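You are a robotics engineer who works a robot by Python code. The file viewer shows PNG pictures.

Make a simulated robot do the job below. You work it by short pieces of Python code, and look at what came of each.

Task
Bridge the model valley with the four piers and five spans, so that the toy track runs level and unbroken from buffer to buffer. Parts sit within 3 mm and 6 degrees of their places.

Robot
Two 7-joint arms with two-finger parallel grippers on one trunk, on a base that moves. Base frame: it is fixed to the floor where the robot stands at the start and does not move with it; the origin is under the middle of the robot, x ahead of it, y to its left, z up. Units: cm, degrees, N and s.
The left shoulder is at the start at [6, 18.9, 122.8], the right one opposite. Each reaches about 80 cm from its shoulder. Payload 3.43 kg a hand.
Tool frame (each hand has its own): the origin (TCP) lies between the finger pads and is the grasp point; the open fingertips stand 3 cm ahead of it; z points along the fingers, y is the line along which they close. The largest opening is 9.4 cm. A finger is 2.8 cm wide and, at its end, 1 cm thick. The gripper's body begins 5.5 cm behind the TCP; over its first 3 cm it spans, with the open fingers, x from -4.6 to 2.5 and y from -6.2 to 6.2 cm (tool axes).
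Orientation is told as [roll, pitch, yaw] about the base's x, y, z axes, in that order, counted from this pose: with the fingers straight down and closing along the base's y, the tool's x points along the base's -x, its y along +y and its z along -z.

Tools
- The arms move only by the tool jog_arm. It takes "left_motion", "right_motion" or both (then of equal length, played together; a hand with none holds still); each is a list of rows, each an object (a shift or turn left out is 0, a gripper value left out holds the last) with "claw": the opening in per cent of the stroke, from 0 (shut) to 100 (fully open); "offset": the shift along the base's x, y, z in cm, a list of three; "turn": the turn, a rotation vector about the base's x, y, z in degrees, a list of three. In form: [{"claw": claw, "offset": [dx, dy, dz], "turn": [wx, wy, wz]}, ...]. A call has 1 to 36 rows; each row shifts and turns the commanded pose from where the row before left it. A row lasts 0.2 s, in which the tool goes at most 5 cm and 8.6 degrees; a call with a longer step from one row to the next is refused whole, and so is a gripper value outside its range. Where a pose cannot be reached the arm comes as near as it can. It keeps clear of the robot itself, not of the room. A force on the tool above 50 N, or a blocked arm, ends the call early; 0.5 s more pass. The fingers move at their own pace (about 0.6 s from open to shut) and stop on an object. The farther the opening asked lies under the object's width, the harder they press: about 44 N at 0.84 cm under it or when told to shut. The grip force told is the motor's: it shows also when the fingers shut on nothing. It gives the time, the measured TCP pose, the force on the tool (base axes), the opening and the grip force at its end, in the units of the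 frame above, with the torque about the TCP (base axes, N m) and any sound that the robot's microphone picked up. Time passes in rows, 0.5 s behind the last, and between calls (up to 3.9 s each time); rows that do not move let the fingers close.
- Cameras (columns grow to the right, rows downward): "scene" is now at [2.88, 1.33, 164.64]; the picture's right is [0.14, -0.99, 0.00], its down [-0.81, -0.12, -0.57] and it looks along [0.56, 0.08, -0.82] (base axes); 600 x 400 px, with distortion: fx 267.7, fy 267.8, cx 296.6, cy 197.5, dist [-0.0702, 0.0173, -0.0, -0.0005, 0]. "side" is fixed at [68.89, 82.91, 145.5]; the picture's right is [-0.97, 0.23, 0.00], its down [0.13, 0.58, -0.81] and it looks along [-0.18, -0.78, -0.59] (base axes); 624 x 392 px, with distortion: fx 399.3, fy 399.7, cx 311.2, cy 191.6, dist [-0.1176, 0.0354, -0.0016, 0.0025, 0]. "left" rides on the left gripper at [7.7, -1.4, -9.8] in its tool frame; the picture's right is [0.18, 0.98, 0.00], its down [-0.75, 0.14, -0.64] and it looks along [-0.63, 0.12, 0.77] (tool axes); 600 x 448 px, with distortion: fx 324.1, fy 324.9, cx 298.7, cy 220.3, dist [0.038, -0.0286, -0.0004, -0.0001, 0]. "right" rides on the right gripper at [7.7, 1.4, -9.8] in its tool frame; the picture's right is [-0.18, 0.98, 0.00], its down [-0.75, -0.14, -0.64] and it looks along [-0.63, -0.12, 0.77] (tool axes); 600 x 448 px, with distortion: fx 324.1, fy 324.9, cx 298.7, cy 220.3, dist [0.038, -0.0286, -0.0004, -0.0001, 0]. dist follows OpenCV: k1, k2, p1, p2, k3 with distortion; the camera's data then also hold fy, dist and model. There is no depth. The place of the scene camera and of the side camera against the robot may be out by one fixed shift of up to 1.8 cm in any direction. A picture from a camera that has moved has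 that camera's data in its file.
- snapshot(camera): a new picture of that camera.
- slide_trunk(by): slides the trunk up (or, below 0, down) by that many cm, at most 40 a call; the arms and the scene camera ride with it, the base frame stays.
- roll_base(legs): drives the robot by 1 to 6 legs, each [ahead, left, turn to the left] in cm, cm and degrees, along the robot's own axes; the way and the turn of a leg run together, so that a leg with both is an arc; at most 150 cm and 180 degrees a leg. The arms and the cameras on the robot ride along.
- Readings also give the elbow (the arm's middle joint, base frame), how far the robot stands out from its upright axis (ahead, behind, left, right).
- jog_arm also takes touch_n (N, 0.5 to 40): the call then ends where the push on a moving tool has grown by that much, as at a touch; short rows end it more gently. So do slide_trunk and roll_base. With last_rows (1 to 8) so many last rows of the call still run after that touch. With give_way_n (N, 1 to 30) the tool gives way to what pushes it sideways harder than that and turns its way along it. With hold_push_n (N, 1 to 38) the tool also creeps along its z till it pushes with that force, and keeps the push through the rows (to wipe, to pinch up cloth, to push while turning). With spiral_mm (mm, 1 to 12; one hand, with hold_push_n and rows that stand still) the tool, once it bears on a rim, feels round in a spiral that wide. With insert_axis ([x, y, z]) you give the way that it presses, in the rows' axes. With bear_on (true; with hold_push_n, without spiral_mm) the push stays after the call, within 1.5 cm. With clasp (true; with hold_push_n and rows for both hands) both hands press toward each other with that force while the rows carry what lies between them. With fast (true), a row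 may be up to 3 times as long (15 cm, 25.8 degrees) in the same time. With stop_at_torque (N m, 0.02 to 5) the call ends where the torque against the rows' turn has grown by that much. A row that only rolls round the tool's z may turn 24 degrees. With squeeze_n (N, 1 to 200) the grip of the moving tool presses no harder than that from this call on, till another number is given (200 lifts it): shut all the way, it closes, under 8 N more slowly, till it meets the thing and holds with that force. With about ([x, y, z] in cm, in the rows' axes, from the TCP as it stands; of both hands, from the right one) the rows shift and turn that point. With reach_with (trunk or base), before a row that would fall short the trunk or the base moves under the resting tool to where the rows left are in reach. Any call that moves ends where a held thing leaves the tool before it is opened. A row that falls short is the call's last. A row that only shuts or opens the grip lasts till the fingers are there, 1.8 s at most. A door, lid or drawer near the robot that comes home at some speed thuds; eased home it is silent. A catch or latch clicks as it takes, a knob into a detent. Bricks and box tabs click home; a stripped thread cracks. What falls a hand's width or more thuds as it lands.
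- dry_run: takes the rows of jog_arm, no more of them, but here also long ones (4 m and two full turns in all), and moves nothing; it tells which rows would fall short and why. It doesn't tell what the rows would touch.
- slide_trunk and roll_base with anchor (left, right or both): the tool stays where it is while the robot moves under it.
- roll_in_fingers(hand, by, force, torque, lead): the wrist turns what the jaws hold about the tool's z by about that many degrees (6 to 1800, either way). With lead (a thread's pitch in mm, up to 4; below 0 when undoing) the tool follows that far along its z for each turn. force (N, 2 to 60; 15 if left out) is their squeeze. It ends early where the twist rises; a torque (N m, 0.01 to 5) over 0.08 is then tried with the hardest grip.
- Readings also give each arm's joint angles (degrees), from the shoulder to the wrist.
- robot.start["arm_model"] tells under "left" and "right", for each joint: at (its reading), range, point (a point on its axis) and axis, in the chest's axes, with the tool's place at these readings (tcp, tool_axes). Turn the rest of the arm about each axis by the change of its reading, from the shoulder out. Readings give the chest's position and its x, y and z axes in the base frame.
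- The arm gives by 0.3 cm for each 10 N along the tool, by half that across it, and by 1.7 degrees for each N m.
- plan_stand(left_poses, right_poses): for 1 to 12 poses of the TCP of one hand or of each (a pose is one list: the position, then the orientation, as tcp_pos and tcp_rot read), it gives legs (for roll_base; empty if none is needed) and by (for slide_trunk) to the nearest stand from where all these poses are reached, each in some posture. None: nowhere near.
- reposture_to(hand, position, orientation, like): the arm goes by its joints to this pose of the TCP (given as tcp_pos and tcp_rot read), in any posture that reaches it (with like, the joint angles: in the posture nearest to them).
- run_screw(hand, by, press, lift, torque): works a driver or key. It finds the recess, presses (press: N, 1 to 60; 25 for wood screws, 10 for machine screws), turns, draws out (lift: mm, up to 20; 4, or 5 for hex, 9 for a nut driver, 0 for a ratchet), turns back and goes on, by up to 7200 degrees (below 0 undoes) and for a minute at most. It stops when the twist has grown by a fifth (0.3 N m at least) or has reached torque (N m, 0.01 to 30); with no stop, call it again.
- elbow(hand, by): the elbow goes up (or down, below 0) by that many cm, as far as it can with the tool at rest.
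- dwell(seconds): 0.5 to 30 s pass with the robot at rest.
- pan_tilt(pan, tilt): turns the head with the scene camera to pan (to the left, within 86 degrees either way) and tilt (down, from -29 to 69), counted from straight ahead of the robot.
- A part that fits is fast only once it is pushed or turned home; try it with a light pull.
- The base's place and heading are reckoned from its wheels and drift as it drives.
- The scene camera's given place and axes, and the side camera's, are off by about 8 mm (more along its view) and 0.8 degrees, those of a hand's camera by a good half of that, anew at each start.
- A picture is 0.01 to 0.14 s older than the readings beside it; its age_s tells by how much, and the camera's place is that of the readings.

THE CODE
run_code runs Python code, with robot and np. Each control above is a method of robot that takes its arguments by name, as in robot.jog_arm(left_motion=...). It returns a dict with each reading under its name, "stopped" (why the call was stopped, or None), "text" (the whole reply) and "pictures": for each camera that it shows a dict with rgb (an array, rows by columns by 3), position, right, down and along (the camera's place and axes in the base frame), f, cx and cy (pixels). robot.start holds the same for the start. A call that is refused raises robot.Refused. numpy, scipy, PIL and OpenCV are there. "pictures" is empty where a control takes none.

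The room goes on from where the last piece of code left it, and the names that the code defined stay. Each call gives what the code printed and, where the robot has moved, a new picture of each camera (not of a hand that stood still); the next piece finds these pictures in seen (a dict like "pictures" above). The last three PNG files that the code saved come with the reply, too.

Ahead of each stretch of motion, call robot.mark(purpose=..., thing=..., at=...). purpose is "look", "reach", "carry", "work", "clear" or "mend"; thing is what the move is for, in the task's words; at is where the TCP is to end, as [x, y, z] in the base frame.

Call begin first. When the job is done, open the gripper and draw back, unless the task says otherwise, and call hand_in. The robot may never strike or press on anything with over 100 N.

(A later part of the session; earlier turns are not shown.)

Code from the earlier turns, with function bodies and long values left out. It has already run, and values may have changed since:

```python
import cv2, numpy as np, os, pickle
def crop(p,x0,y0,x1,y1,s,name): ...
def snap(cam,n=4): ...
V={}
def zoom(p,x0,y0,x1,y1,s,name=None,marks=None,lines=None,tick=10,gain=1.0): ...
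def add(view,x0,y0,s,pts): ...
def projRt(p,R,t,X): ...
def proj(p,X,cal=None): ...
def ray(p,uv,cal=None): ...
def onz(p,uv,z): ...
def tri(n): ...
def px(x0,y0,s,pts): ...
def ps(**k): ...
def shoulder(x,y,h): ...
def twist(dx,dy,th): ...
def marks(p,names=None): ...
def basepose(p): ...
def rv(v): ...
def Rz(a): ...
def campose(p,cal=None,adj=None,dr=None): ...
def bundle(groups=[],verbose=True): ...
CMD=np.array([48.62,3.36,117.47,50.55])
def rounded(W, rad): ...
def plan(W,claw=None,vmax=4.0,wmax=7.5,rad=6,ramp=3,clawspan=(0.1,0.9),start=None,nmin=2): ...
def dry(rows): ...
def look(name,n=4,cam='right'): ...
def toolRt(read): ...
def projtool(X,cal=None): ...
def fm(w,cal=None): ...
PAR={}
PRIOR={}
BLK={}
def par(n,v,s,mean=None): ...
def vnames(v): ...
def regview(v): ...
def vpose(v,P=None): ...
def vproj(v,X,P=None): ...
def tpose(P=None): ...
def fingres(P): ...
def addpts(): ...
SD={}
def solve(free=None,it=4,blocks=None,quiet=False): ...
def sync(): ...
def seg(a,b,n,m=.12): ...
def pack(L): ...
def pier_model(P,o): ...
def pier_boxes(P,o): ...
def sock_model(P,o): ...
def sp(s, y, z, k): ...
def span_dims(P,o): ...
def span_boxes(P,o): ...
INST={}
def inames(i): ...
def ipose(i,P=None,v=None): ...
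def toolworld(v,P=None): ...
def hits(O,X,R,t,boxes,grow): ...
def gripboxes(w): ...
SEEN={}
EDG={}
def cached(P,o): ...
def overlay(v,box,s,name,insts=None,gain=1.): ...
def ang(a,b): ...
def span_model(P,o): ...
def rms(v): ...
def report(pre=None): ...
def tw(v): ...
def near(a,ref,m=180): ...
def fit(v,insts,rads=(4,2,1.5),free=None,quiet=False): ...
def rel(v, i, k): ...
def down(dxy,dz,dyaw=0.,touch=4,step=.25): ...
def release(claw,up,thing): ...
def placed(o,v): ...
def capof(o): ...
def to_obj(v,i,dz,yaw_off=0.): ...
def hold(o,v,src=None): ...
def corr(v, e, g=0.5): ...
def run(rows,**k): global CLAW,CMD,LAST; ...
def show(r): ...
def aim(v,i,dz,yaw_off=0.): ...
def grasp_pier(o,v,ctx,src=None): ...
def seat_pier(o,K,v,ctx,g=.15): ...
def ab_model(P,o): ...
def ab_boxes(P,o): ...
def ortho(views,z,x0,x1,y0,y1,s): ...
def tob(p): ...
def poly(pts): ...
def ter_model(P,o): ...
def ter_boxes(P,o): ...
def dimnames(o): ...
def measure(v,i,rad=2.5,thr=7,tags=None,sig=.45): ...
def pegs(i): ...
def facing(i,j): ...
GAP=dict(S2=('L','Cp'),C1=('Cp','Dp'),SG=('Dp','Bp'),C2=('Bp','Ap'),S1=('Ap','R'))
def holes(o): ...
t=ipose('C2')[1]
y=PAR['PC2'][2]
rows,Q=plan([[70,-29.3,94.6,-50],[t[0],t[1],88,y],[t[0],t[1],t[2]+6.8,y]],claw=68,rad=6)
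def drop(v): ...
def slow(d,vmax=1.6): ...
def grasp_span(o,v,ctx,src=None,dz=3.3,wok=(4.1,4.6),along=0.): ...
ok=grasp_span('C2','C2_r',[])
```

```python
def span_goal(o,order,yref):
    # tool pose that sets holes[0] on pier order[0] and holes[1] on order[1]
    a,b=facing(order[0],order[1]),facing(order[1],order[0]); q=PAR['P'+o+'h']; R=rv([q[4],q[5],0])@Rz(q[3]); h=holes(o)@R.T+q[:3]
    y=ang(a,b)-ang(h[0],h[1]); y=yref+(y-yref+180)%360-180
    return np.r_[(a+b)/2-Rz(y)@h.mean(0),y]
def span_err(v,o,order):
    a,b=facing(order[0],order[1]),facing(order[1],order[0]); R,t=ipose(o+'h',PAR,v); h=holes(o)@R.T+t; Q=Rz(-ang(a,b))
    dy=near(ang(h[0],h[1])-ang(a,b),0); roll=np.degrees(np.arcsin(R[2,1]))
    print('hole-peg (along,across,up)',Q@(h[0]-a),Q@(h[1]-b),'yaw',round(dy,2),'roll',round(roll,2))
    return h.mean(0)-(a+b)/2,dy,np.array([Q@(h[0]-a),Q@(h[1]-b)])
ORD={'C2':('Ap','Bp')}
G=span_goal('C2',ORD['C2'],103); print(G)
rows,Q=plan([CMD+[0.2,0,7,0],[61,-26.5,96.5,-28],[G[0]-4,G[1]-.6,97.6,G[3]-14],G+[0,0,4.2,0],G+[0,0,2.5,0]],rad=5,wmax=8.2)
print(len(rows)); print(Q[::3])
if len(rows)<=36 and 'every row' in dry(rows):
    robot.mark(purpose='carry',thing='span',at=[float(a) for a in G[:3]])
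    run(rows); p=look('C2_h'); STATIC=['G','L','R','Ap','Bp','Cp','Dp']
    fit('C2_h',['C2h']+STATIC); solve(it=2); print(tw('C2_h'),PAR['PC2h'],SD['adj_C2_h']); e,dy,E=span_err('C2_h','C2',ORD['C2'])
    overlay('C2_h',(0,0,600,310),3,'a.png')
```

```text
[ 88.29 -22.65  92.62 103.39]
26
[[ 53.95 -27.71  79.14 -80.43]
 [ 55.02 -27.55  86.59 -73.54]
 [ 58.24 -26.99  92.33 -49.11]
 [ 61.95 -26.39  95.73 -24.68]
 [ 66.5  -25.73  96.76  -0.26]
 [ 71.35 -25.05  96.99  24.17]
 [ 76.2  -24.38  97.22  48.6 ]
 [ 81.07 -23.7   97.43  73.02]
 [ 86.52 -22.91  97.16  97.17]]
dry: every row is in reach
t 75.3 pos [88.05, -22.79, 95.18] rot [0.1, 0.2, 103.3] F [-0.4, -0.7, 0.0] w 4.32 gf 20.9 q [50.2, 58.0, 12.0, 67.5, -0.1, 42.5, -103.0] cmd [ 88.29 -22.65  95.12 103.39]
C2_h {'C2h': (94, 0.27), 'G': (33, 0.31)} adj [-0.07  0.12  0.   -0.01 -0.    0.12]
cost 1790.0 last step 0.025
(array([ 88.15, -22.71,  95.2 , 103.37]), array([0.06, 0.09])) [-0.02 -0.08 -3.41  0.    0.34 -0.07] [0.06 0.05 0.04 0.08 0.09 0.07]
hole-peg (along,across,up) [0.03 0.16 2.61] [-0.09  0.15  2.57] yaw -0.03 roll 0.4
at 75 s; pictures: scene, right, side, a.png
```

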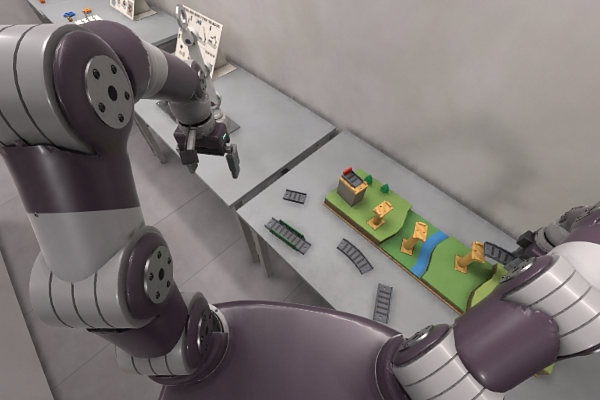

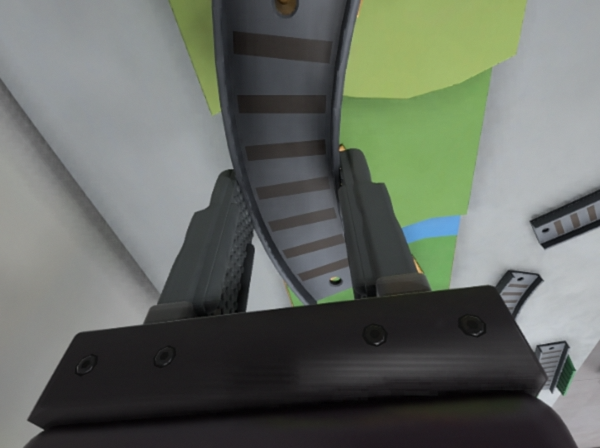

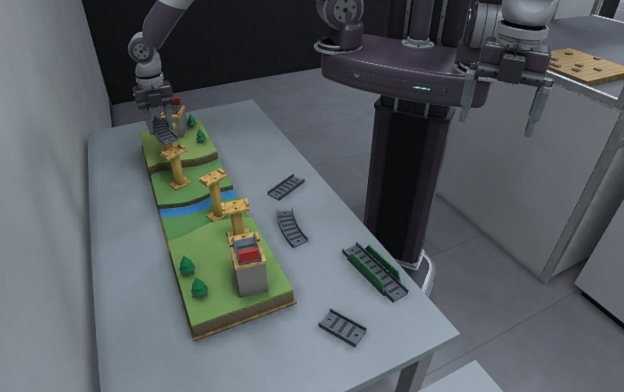

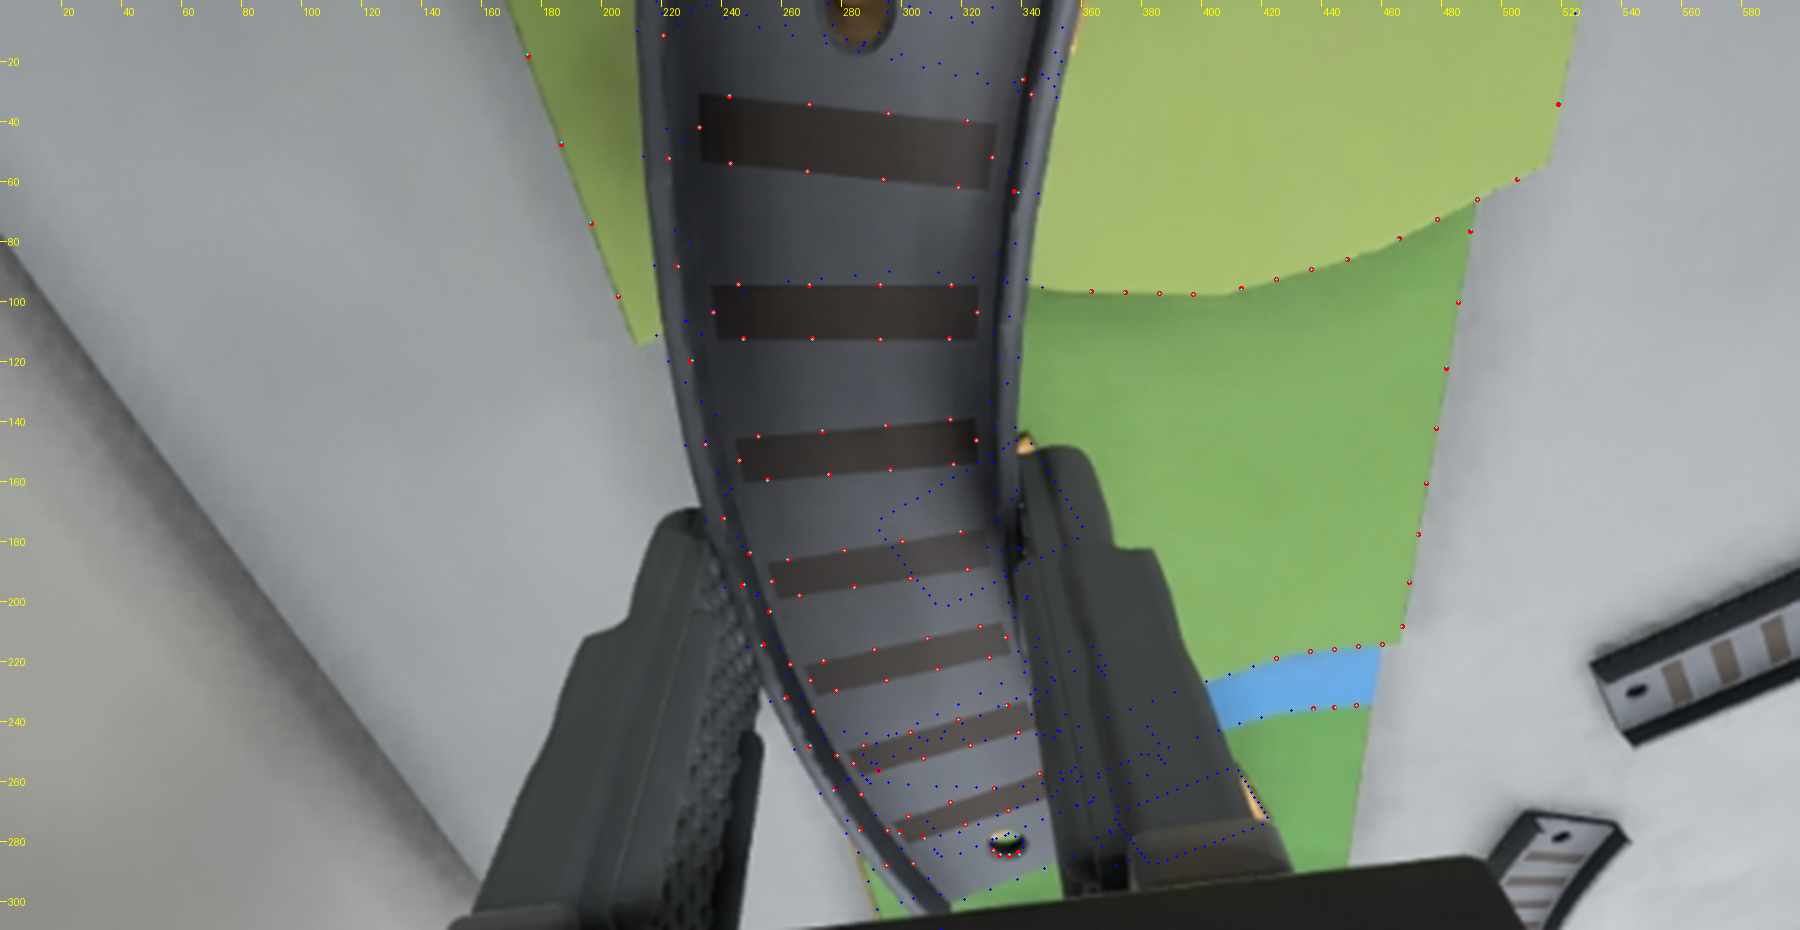

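```python
def pegmarks(v,o):
    out=[]
    for i,j in(ORD[o],ORD[o][::-1]):
        c=facing(i,j); a=np.linspace(0,2*np.pi,17)
        out.append(vproj(v,c+np.c_[.21*np.cos(a),.21*np.sin(a),0*a+.38])); 
    return out
def span_mid(o,v,ctx,g=.5,h=.8):
    e,dy,E=span_err(v,o,ORD[o]); zerr=tw(v)[0][2]-CMD[2]
    d=np.r_[corr(v,e,g),-(e[2]-h)+zerr*.5,-dy]; run(slow(d,1.2))
    v2=v+'2'; look(v2); fit(v2,[o+'h']+ctx); solve(it=2,quiet=True); print(tw(v2),PAR['P'+o+'h'],SD['adj_'+v2]); return span_err(v2,o,ORD[o])
ctx=STATIC+['S2','C1','SG']
fit('C2_h',['C2h']+ctx)
e,dy,E=span_mid('C2','C2_h',ctx)
zoom(V['C2_h2'],250,0,320,40,12,'a.png',lines=pegmarks('C2_h2','C2'),gain=2.2)
p=look('side_t',4,'side'); zoom(p,135,85,225,185,9,'b.png',gain=1.4)
```

```text
C2_h {'C2h': (94, 0.26), 'G': (34, 0.2), 'S2': (31, 0.18)} adj [-0.    0.07 -0.02  0.06  0.1   0.12]
hole-peg (along,across,up) [0.02 0.14 2.59] [-0.09  0.13  2.56] yaw -0.04 roll 0.43
t 76.4 pos [88.11, -22.73, 93.47] rot [0.1, 0.2, 103.3] F [-0.3, -0.4, 0.3] w 4.32 gf 21.7 q [50.2, 60.7, 12.2, 65.7, -0.1, 41.4, -102.9] cmd [ 88.35 -22.62  93.38 103.42]
C2_h2 {'C2h': (94, 0.29), 'G': (36, 0.26), 'S2': (26, 0.3), 'Ap': (3, 0.03)} adj [ 0.17  0.02  0.13 -0.    0.08  0.04]
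(array([ 88.25, -22.66,  93.38, 103.36]), array([0.11, 0.01])) [-0.03 -0.08 -3.41 -0.03  0.28 -0.04] [0.04 0.05 0.03 0.07 0.06 0.04]
hole-peg (along,across,up) [0.06 0.03 0.78] [-0.06  0.01  0.75] yaw -0.05 roll 0.39
at 76 s; pictures: scene, right, side, a.png, b.png
```

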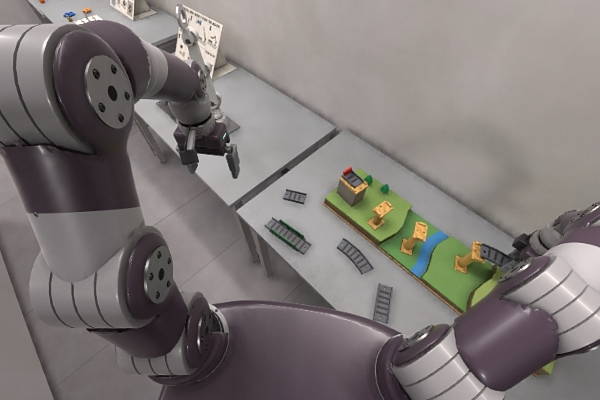

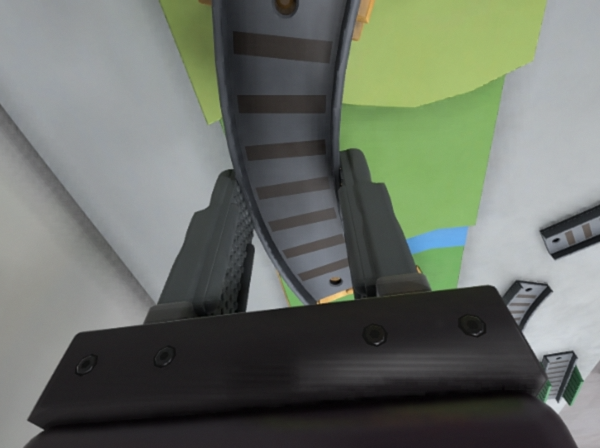

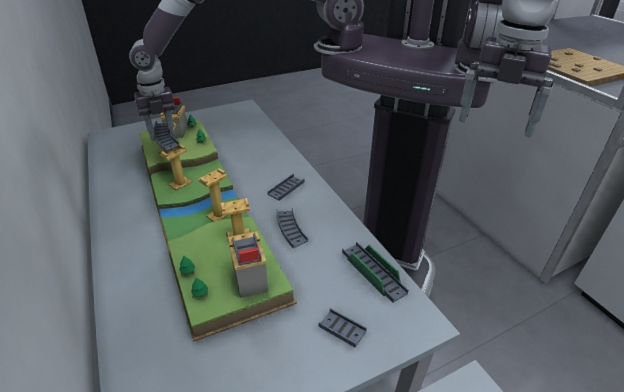

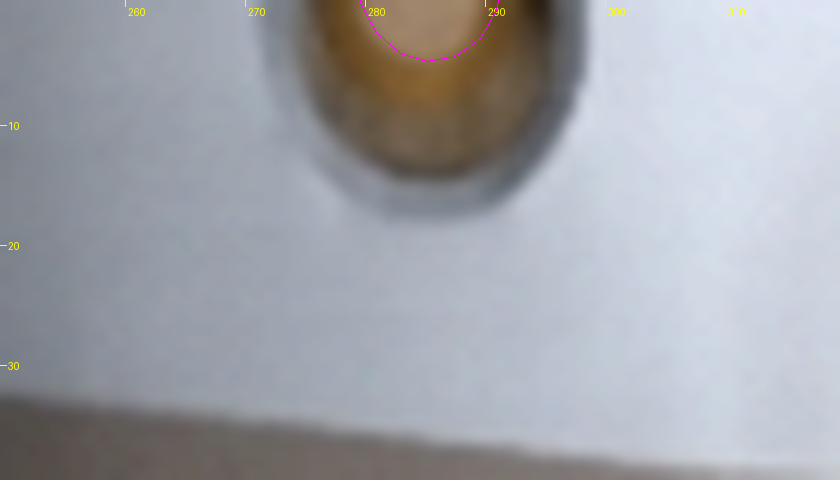

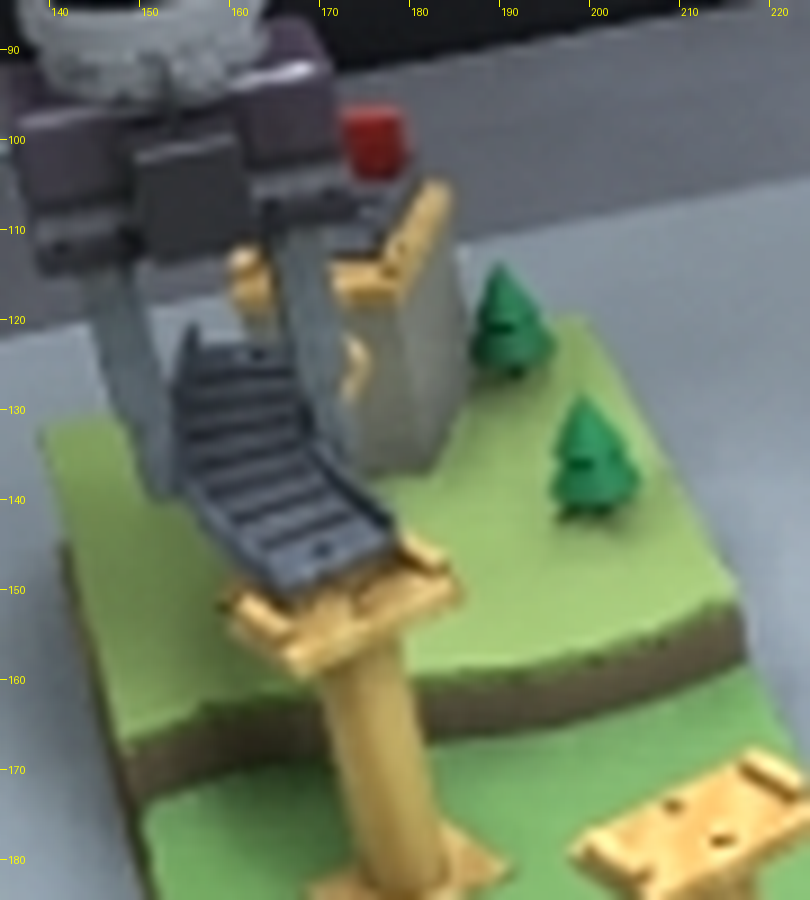

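```python
def span_set(o,v,ctx):
    e,dy,E=span_err(v,o,ORD[o])
    r=down(corr(v,e,.75),-(e[2]+.6),touch=3.5,step=.2)
    v3=o+'_s'; look(v3); fit(v3,[o+'h']+ctx); print(tw(v3),PAR['P'+o+'h']); return span_err(v3,o,ORD[o])
e,dy,E=span_set('C2','C2_h2',ctx)
zoom(V['C2_s'],170,0,420,310,3,'a.png',lines=pegmarks('C2_s','C2'),gain=1.6)
p=look('side_t',4,'side'); zoom(p,135,85,225,185,8,'b.png',gain=1.4)
```

```text
hole-peg (along,across,up) [0.06 0.03 0.78] [-0.06  0.01  0.75] yaw -0.05 roll 0.39
t 78.4 pos [88.19, -22.76, 92.73] rot [0.0, 0.1, 103.3] F [1.5, -0.4, 0.2] w 4.32 gf 21.2 q [50.2, 61.4, 12.4, 65.4, 0.0, 40.7, -102.9] cmd [ 88.35 -22.62  92.73 103.42]
  > stopped in row 7 (right hand): the force on the tool changed by as much as was asked; the commanded pose now lies on the row's line, as far along as the tool got
C2_s {'C2h': (94, 0.36), 'G': (37, 0.27), 'Ap': (3, 0.5), 'S2': (22, 0.23)} adj [ 0.17  0.04 -0.11 -0.06  0.21 -0.03]
(array([ 88.27, -22.65,  92.63, 103.31]), array([ 0.18, -0.  ])) [-0.03 -0.08 -3.41 -0.02  0.31 -0.06]
hole-peg (along,across,up) [0.07 0.02 0.02] [-0.06 -0.01  0.01] yaw -0.1 roll 0.49
at 78 s; pictures: scene, right, side, a.png, b.png
```

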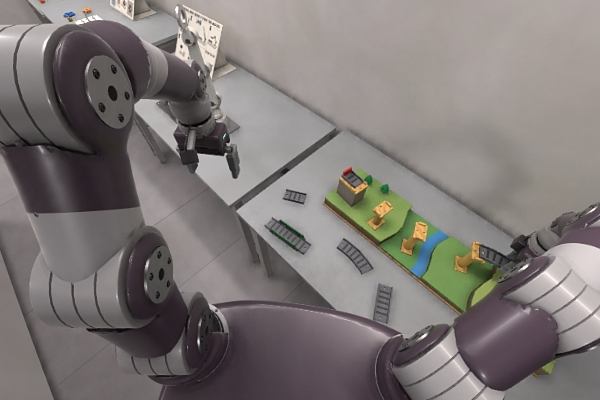

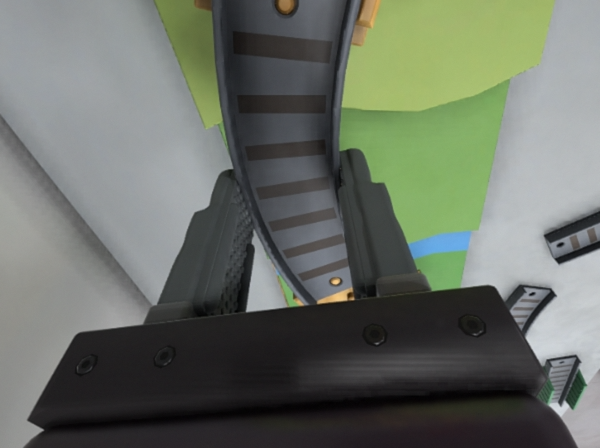

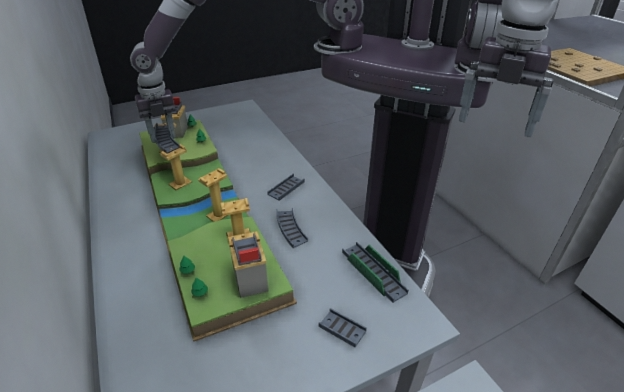

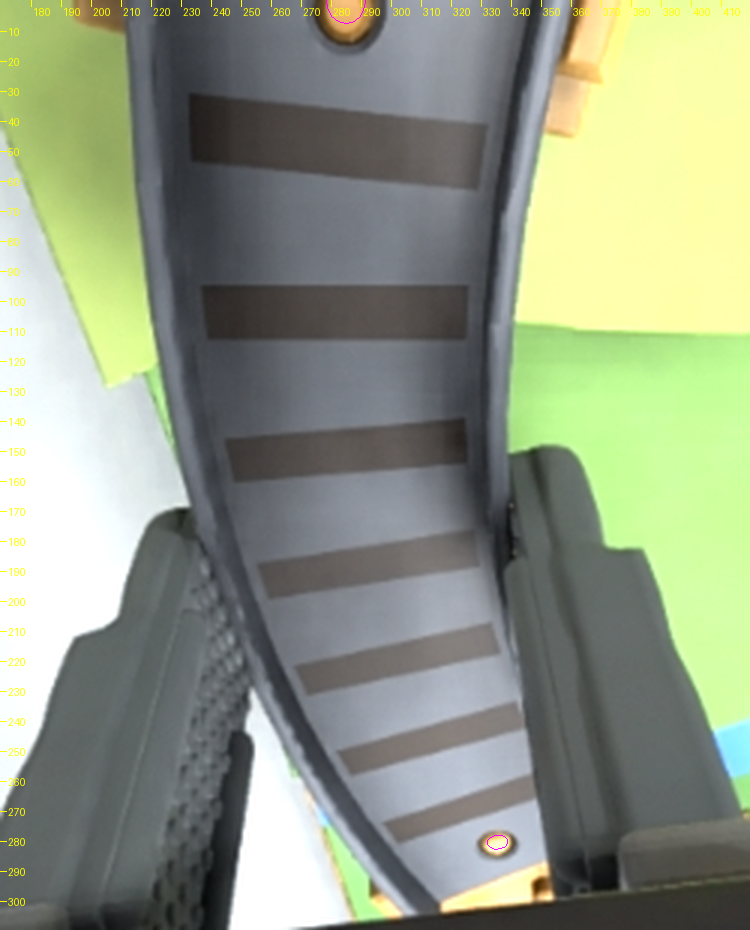

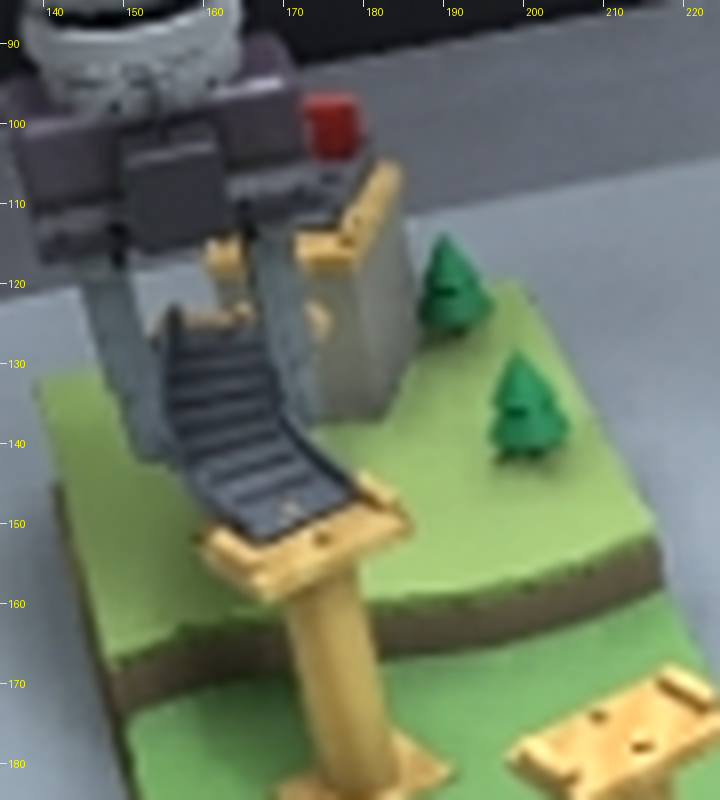

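```python
def span_placed(o,v):
    R,t=ipose(o+'h',PAR,v); i=o+'p'; INST[i]=(o,'free'); par('P'+i,[*t,np.degrees(np.arctan2(R[1,0],R[0,0])),0,0],[.3,.3,.3,2,1.5,1.5]); return i
span_placed('C2','C2_s'); STATIC.append('C2p')
release(68,3.5,'span'); look('C2_c'); fit('C2_c',STATIC+['S2','C1'],free=['PC2p']); solve(it=2); print(PAR['PC2p'])
def seat_report(o):
    a,b=facing(*ORD[o]),facing(*ORD[o][::-1]); R,t=ipose(o+'p'); h=holes(o)@R.T+t; Q=Rz(-ang(a,b)); print(o,'hole-peg',Q@(h[0]-a),Q@(h[1]-b),'roll',np.degrees(np.arcsin(R[2,1])).round(2))
seat_report('C2')
t=ipose('S2')[1]; y=PAR['PS2'][2]
robot.mark(purpose='reach',thing='span',at=[float(a) for a in t+[0,0,3.3]])
rows,Q=plan([[72,-16.5,96.2,76],[t[0],t[1],88,y],[t[0],t[1],t[2]+6.8,y]],rad=6)
print(len(rows))
if 'every row' in dry(rows):
    run(rows); p=look('S2_r'); fit('S2_r',['S2','C1']+STATIC); print(tw('S2_r'),to_obj('S2_r','S2',3.3))
```

```text
t 79.8 pos [88.2, -22.62, 96.13] rot [0.0, 0.1, 103.3] F [0.1, -0.8, -0.5] w 6.45 gf 0.0 q [50.3, 57.0, 11.9, 67.7, 0.0, 43.3, -103.1] cmd [ 88.35 -22.62  96.23 103.42]
C2_c {'G': (43, 0.22), 'Bp': (29, 0.19), 'Dp': (10, 0.29), 'C2p': (100, 0.31), 'S2': (35, 0.22)} adj [ 0.02  0.04  0.04  0.01 -0.05 -0.04]
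cost 1948.2 last step 0.006
[ 88.36 -22.67  89.27 102.83  -0.37   0.17]
C2 hole-peg [0.05 0.04 0.1 ] [-0.05 -0.08  0.02] roll 0.25
13
dry: every row is in reach
t 83.2 pos [54.68, -10.31, 82.62] rot [0.1, 0.1, 40.5] F [-0.1, 0.0, 0.5] w 6.45 gf 0.0 q [14.7, 44.6, 49.6, 104.5, -0.4, -18.6, -4.2] cmd [ 54.95 -10.39  82.63  40.51]
S2_r {'S2': (78, 0.24), 'C1': (4, 0.22), 'G': (3, 0.38)} adj [-0.02  0.03  0.05  0.09  0.06 -0.03]
(array([ 54.84, -10.34,  82.62,  40.52]), array([0.13, 0.16])) [ 0.11 -0.04 -3.49 -0.01]
at 83 s; pictures: scene, right, side
```

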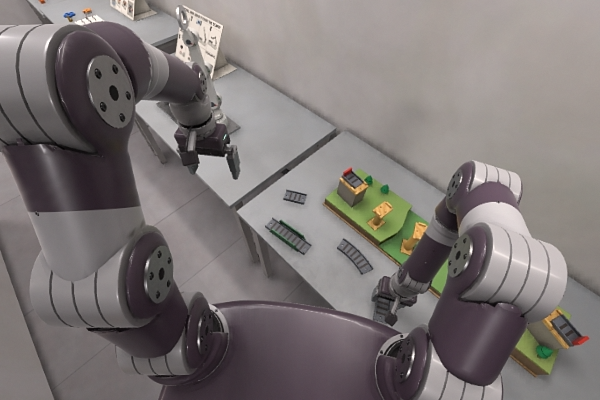

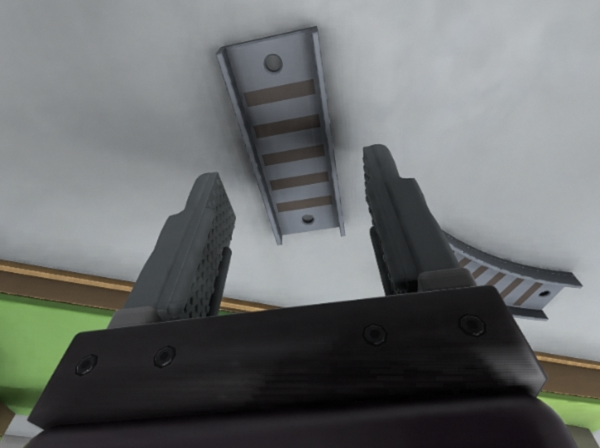

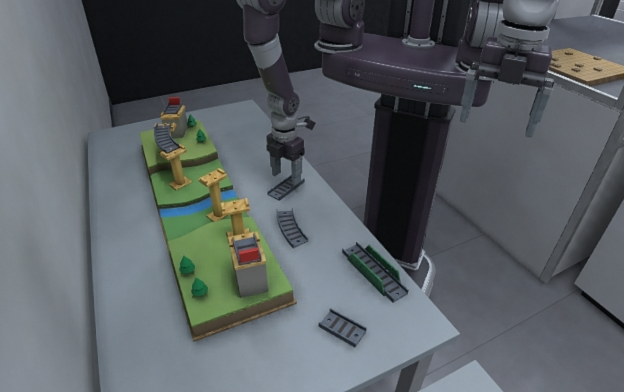

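```python
ok=grasp_span('S2','S2_r',['C1']+STATIC); print(ok)
if ok:
    ORD['S2']=('Cp','L'); G=span_goal('S2',ORD['S2'],95); print(G)
    rows,Q=plan([CMD+[0.2,0.3,8,0],[59,0,97.5,65],G+[-1,-1.5,5,-3],G+[0,0,4.2,0],G+[0,0,2.8,0]],rad=5)
    print(len(rows))
    if 'every row' in dry(rows):
        robot.mark(purpose='carry',thing='span',at=[float(a) for a in G[:3]])
        run(rows); p=look('S2_h'); ctx=STATIC+['C1','SG','S1']
        fit('S2_h',['S2h']+ctx); solve(it=2); print(tw('S2_h'),PAR['PS2h'],SD['adj_S2_h']); e,dy,E=span_err('S2_h','S2',ORD['S2'])
        overlay('S2_h',(100,0,500,310),3,'a.png')
```

```text
t 84.5 pos [54.89, -10.31, 79.12] rot [0.1, 0.1, 40.5] F [0.6, 0.2, -0.3] w 6.45 gf 0.0 q [14.7, 51.9, 50.1, 97.8, -0.4, -19.7, -4.3] cmd [ 54.95 -10.39  79.13  40.48]
S2_r2 {'S2': (86, 0.27)} adj [-0.04  0.06  0.16  0.04 -0.08 -0.01]
span - tcp [ 0.04 -0.08 -0.02] 0.012329341143782813 (array([ 54.87, -10.35,  79.15,  40.54]), array([0.17, 0.08]))
t 86.3 pos [54.9, -10.32, 79.13] rot [-0.1, 0.0, 40.5] F [-0.1, -0.1, -0.1] w 4.32 gf 18.3 q [14.5, 51.8, 50.2, 97.8, 0.2, -19.9, -4.7] cmd [ 54.95 -10.39  79.13  40.48]
S2_g {} adj [0. 0. 0. 0. 0. 0.]
[ 0.04  0.   -3.32  0.   -0.17 -0.08]
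S2_g {'S2h': (84, 0.22)} adj [-0. -0.  0.  0.  0. -0.]
[-0.02 -0.02 -3.23 -0.16 -0.03 -0.15] [0.02 0.01 0.02 0.08 0.28 0.17]
True
[69.17 17.67 92.49 95.75]
14
dry: every row is in reach
t 89.4 pos [68.78, 17.8, 95.18] rot [0.0, 0.4, 95.6] F [-0.1, 0.2, -0.1] w 4.32 gf 17.0 q [-2.1, 60.8, 9.1, 66.0, -0.4, 44.3, -42.7] cmd [69.17 17.67 95.29 95.75]
S2_h {'S2h': (87, 0.21), 'G': (14, 0.39), 'L': (8, 0.14), 'Cp': (5, 0.34), 'SG': (13, 0.69), 'S1': (31, 0.38)} adj [ 0.1  -0.03 -0.06  0.08  0.08  0.01]
cost 2064.8 last step 0.016
(array([68.83, 17.78, 95.29, 95.75]), array([-0.09,  0.3 ])) [-0.02 -0.02 -3.23 -0.14 -0.08 -0.16] [0.04 0.05 0.03 0.06 0.04 0.06]
hole-peg (along,across,up) [0.15 0.31 2.85] [0.1  0.31 2.74] yaw 0.05 roll -0.16
at 89 s; pictures: scene, right, side, a.png
```

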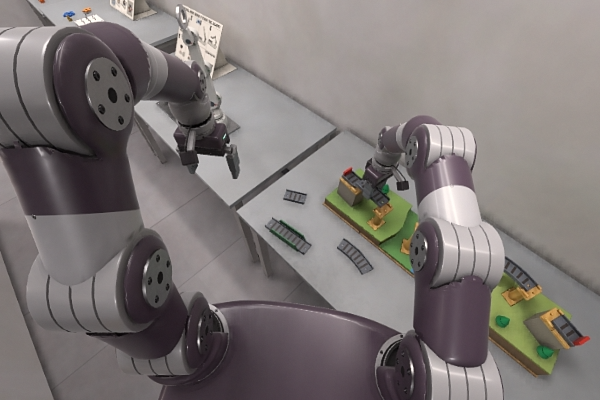

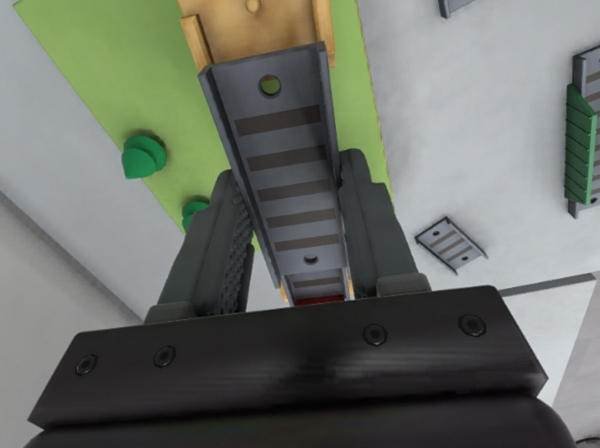

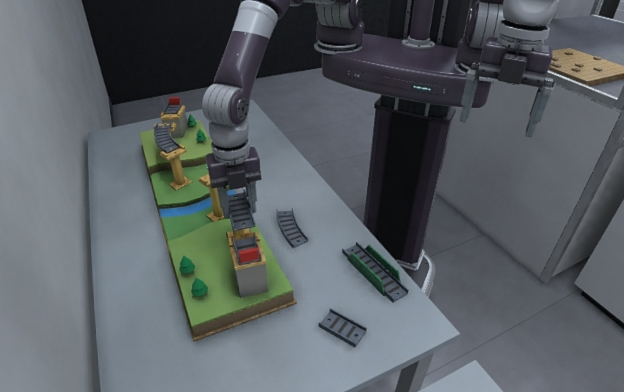

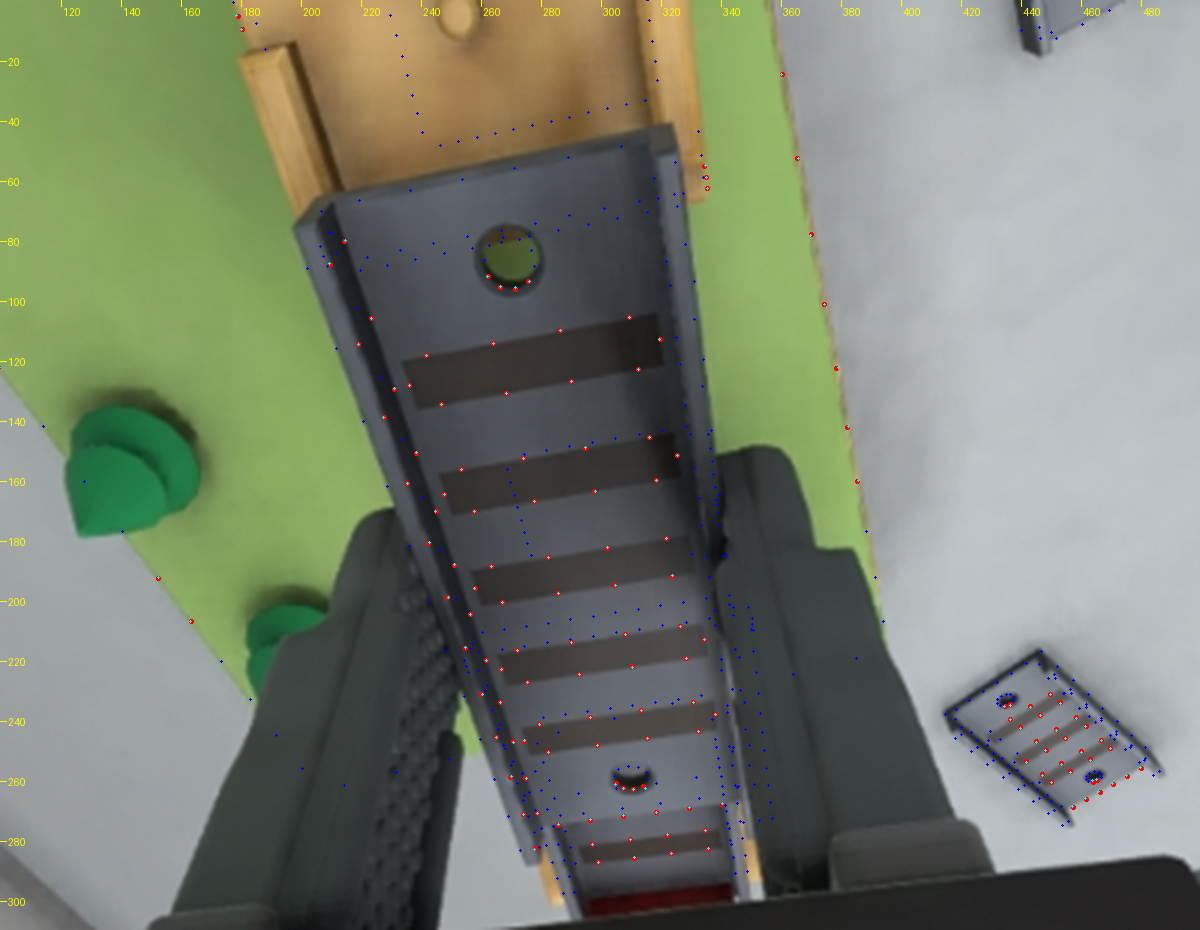

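```python
def allpegs(v,ids):
    a=np.linspace(0,2*np.pi,17); out=[]
    for i in ids:
        for c in(pegs(i)[:1] if i in 'LR' else pegs(i)): out.append(vproj(v,c+np.c_[.21*np.cos(a),.21*np.sin(a),0*a+.38]))
    return out
e,dy,E=span_mid('S2','S2_h',ctx,g=.55,h=1.5)
zoom(V['S2_h2'],160,0,380,310,4,'a.png',lines=allpegs('S2_h2',['Cp','L']),gain=1.3)
```

```text
hole-peg (along,across,up) [0.15 0.31 2.85] [0.1  0.31 2.74] yaw 0.05 roll -0.16
t 90.7 pos [69.14, 17.75, 94.05] rot [-0.1, 0.2, 95.6] F [-0.3, 0.1, -0.5] w 4.32 gf 18.0 q [-1.7, 62.6, 9.3, 64.7, -0.4, 43.5, -43.0] cmd [69.34 17.62 94.   95.7 ]
S2_h2 {'S2h': (87, 0.23), 'G': (15, 0.3), 'L': (8, 0.05), 'Cp': (5, 0.21), 'C1': (4, 0.09), 'SG': (4, 0.14), 'S1': (30, 0.26)} adj [ 0.01 -0.1  -0.   -0.05 -0.06 -0.  ]
(array([69.12, 17.68, 94.  , 95.59]), array([-0.09,  0.33])) [-0.02 -0.02 -3.23 -0.14 -0.11 -0.16] [0.04 0.04 0.02 0.05 0.04 0.05]
hole-peg (along,across,up) [0.01 0.04 1.55] [-0.04  0.02  1.44] yaw -0.09 roll -0.2
at 91 s; pictures: scene, right, side, a.png
```

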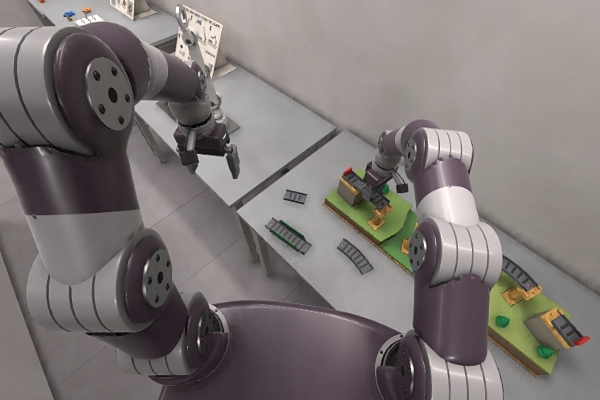

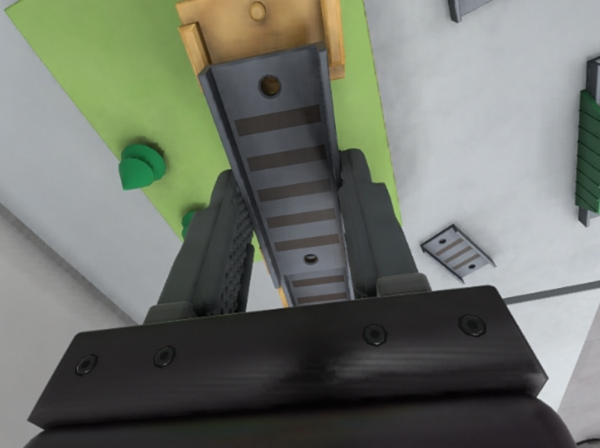

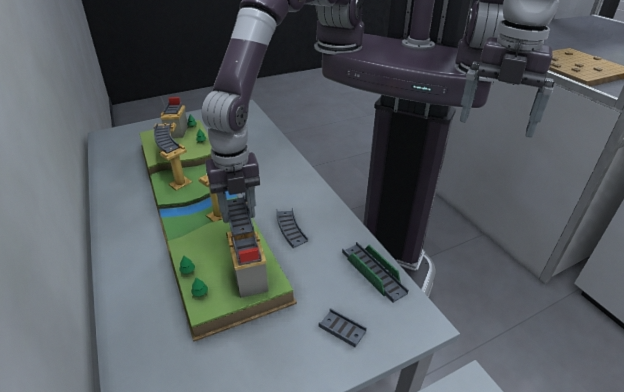

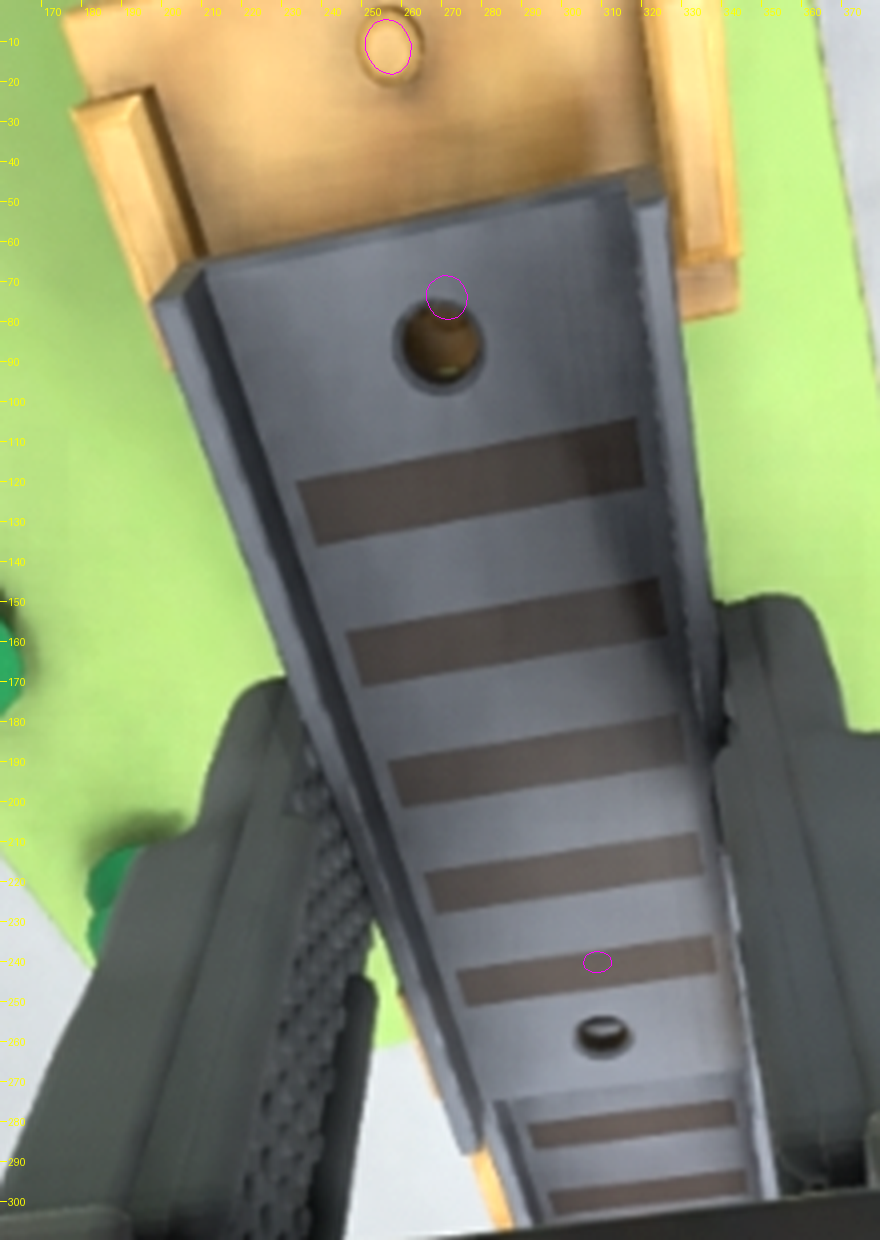

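```python
e,dy,E=span_set('S2','S2_h2',ctx)
zoom(V['S2_s'],160,0,380,310,4,'a.png',lines=allpegs('S2_s',['Cp','L']),gain=1.3)
```

```text
hole-peg (along,across,up) [0.01 0.04 1.55] [-0.04  0.02  1.44] yaw -0.09 roll -0.2
t 93.2 pos [69.17, 17.73, 92.51] rot [0.0, 0.2, 95.6] F [-0.7, 2.3, -0.5] w 4.32 gf 17.6 q [-1.5, 64.5, 9.6, 63.5, -0.2, 42.4, -43.5] cmd [69.31 17.65 92.51 95.7 ]
  > stopped in row 10 (right hand): the force on the tool changed by as much as was asked; the commanded pose now lies on the row's line, as far along as the tool got
S2_s {'S2h': (86, 0.36), 'G': (13, 0.26), 'L': (4, 0.41), 'Cp': (8, 0.34), 'C1': (6, 0.28), 'S1': (21, 0.11)} adj [-0.01  0.05  0.06  0.01  0.13  0.05]
(array([69.19, 17.67, 92.56, 95.79]), array([-0.07,  0.18])) [-0.02 -0.02 -3.24 -0.13 -0.13 -0.17]
hole-peg (along,across,up) [ 0.01 -0.05  0.08] [-0.04 -0.03  0.01] yaw 0.12 roll -0.2
at 93 s; pictures: scene, right, side, a.png
```

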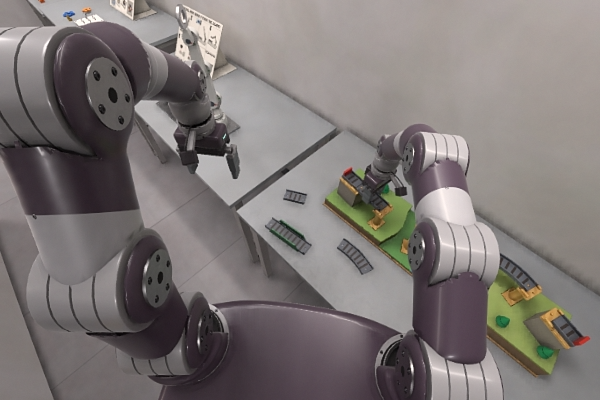

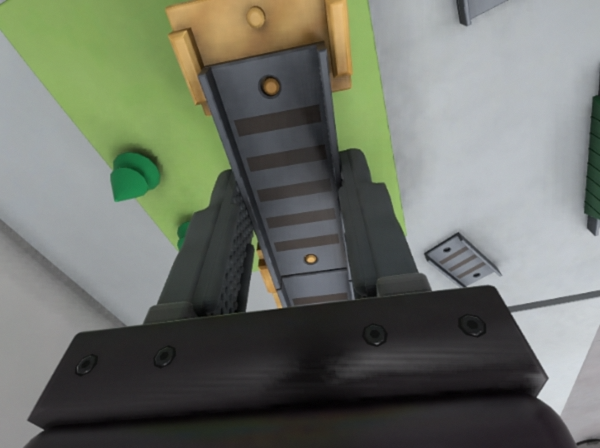

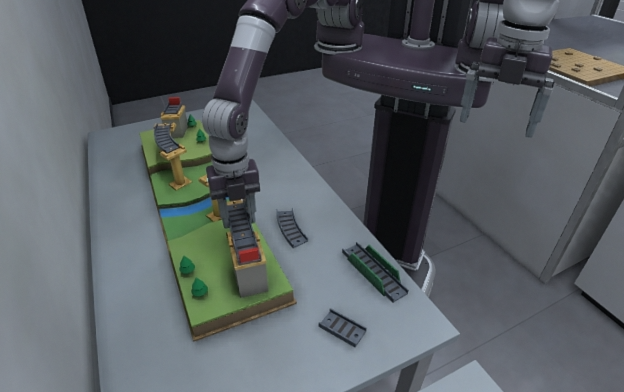

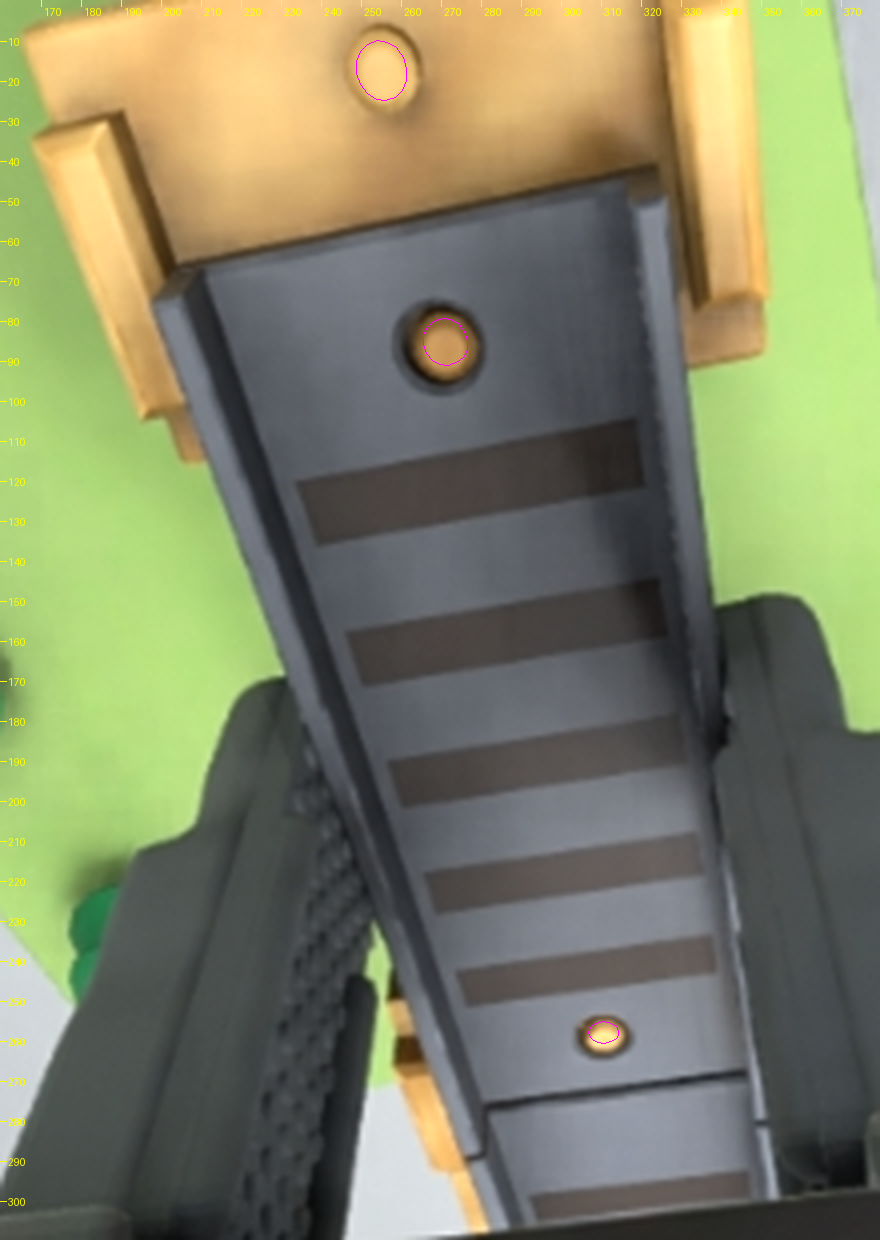

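```python
span_placed('S2','S2_s'); STATIC.append('S2p')
release(68,3.5,'span'); look('S2_c'); fit('S2_c',STATIC+['SG','S1','C1'],free=['PS2p']); solve(it=2); print(PAR['PS2p']); seat_report('S2')
t=ipose('SG')[1]; y=PAR['PSG'][2]
robot.mark(purpose='reach',thing='span',at=[float(a) for a in t+[0,0,3.4]])
rows,Q=plan([[58,20.5,96,102],[t[0],t[1],87.5,y],[t[0],t[1],t[2]+7.5,y]],rad=5,claw=80)
print(len(rows))
if 'every row' in dry(rows):
    run(rows); p=look('SG_r'); fit('SG_r',['SG','S1']); print(tw('SG_r'),to_obj('SG_r','SG',3.4))
    overlay('SG_r',(170,0,430,310),4,'a.png',gain=1.3)
```

```text
t 94.7 pos [69.15, 17.57, 95.99] rot [0.0, 0.3, 95.6] F [-0.3, 0.7, 0.0] w 6.33 gf 0.0 q [-1.5, 59.4, 9.4, 66.6, -0.2, 44.6, -43.6] cmd [69.31 17.65 96.01 95.7 ]
S2_c {'G': (16, 0.26), 'L': (24, 0.11), 'Cp': (10, 0.35), 'S2p': (79, 0.36), 'SG': (22, 0.6), 'C1': (3, 0.07)} adj [ 0.01 -0.07  0.09  0.1   0.04  0.02]
cost 2194.2 last step 0.012
[69.23 17.67 89.27 95.73  0.03  0.  ]
S2 hole-peg [ 0.02 -0.08  0.01] [-0.02 -0.03 -0.04] roll 0.0
11
dry: every row is in reach
t 97.5 pos [40.94, 25.29, 83.47] rot [0.2, 0.0, 110.9] F [0.0, 0.2, -0.2] w 7.55 gf 0.0 q [-35.4, 71.4, 15.2, 62.2, 0.1, 31.2, -25.0] cmd [ 41.01  25.46  83.32 110.99]
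SG_r {'SG': (91, 0.23), 'S1': (13, 0.4)} adj [ 0.01 -0.02  0.03  0.13 -0.04  0.01]
(array([ 40.86,  25.11,  83.62, 110.9 ]), array([0.02, 0.  ])) [ 0.14  0.36 -4.4   0.1 ]
at 98 s; pictures: scene, right, side, a.png
```

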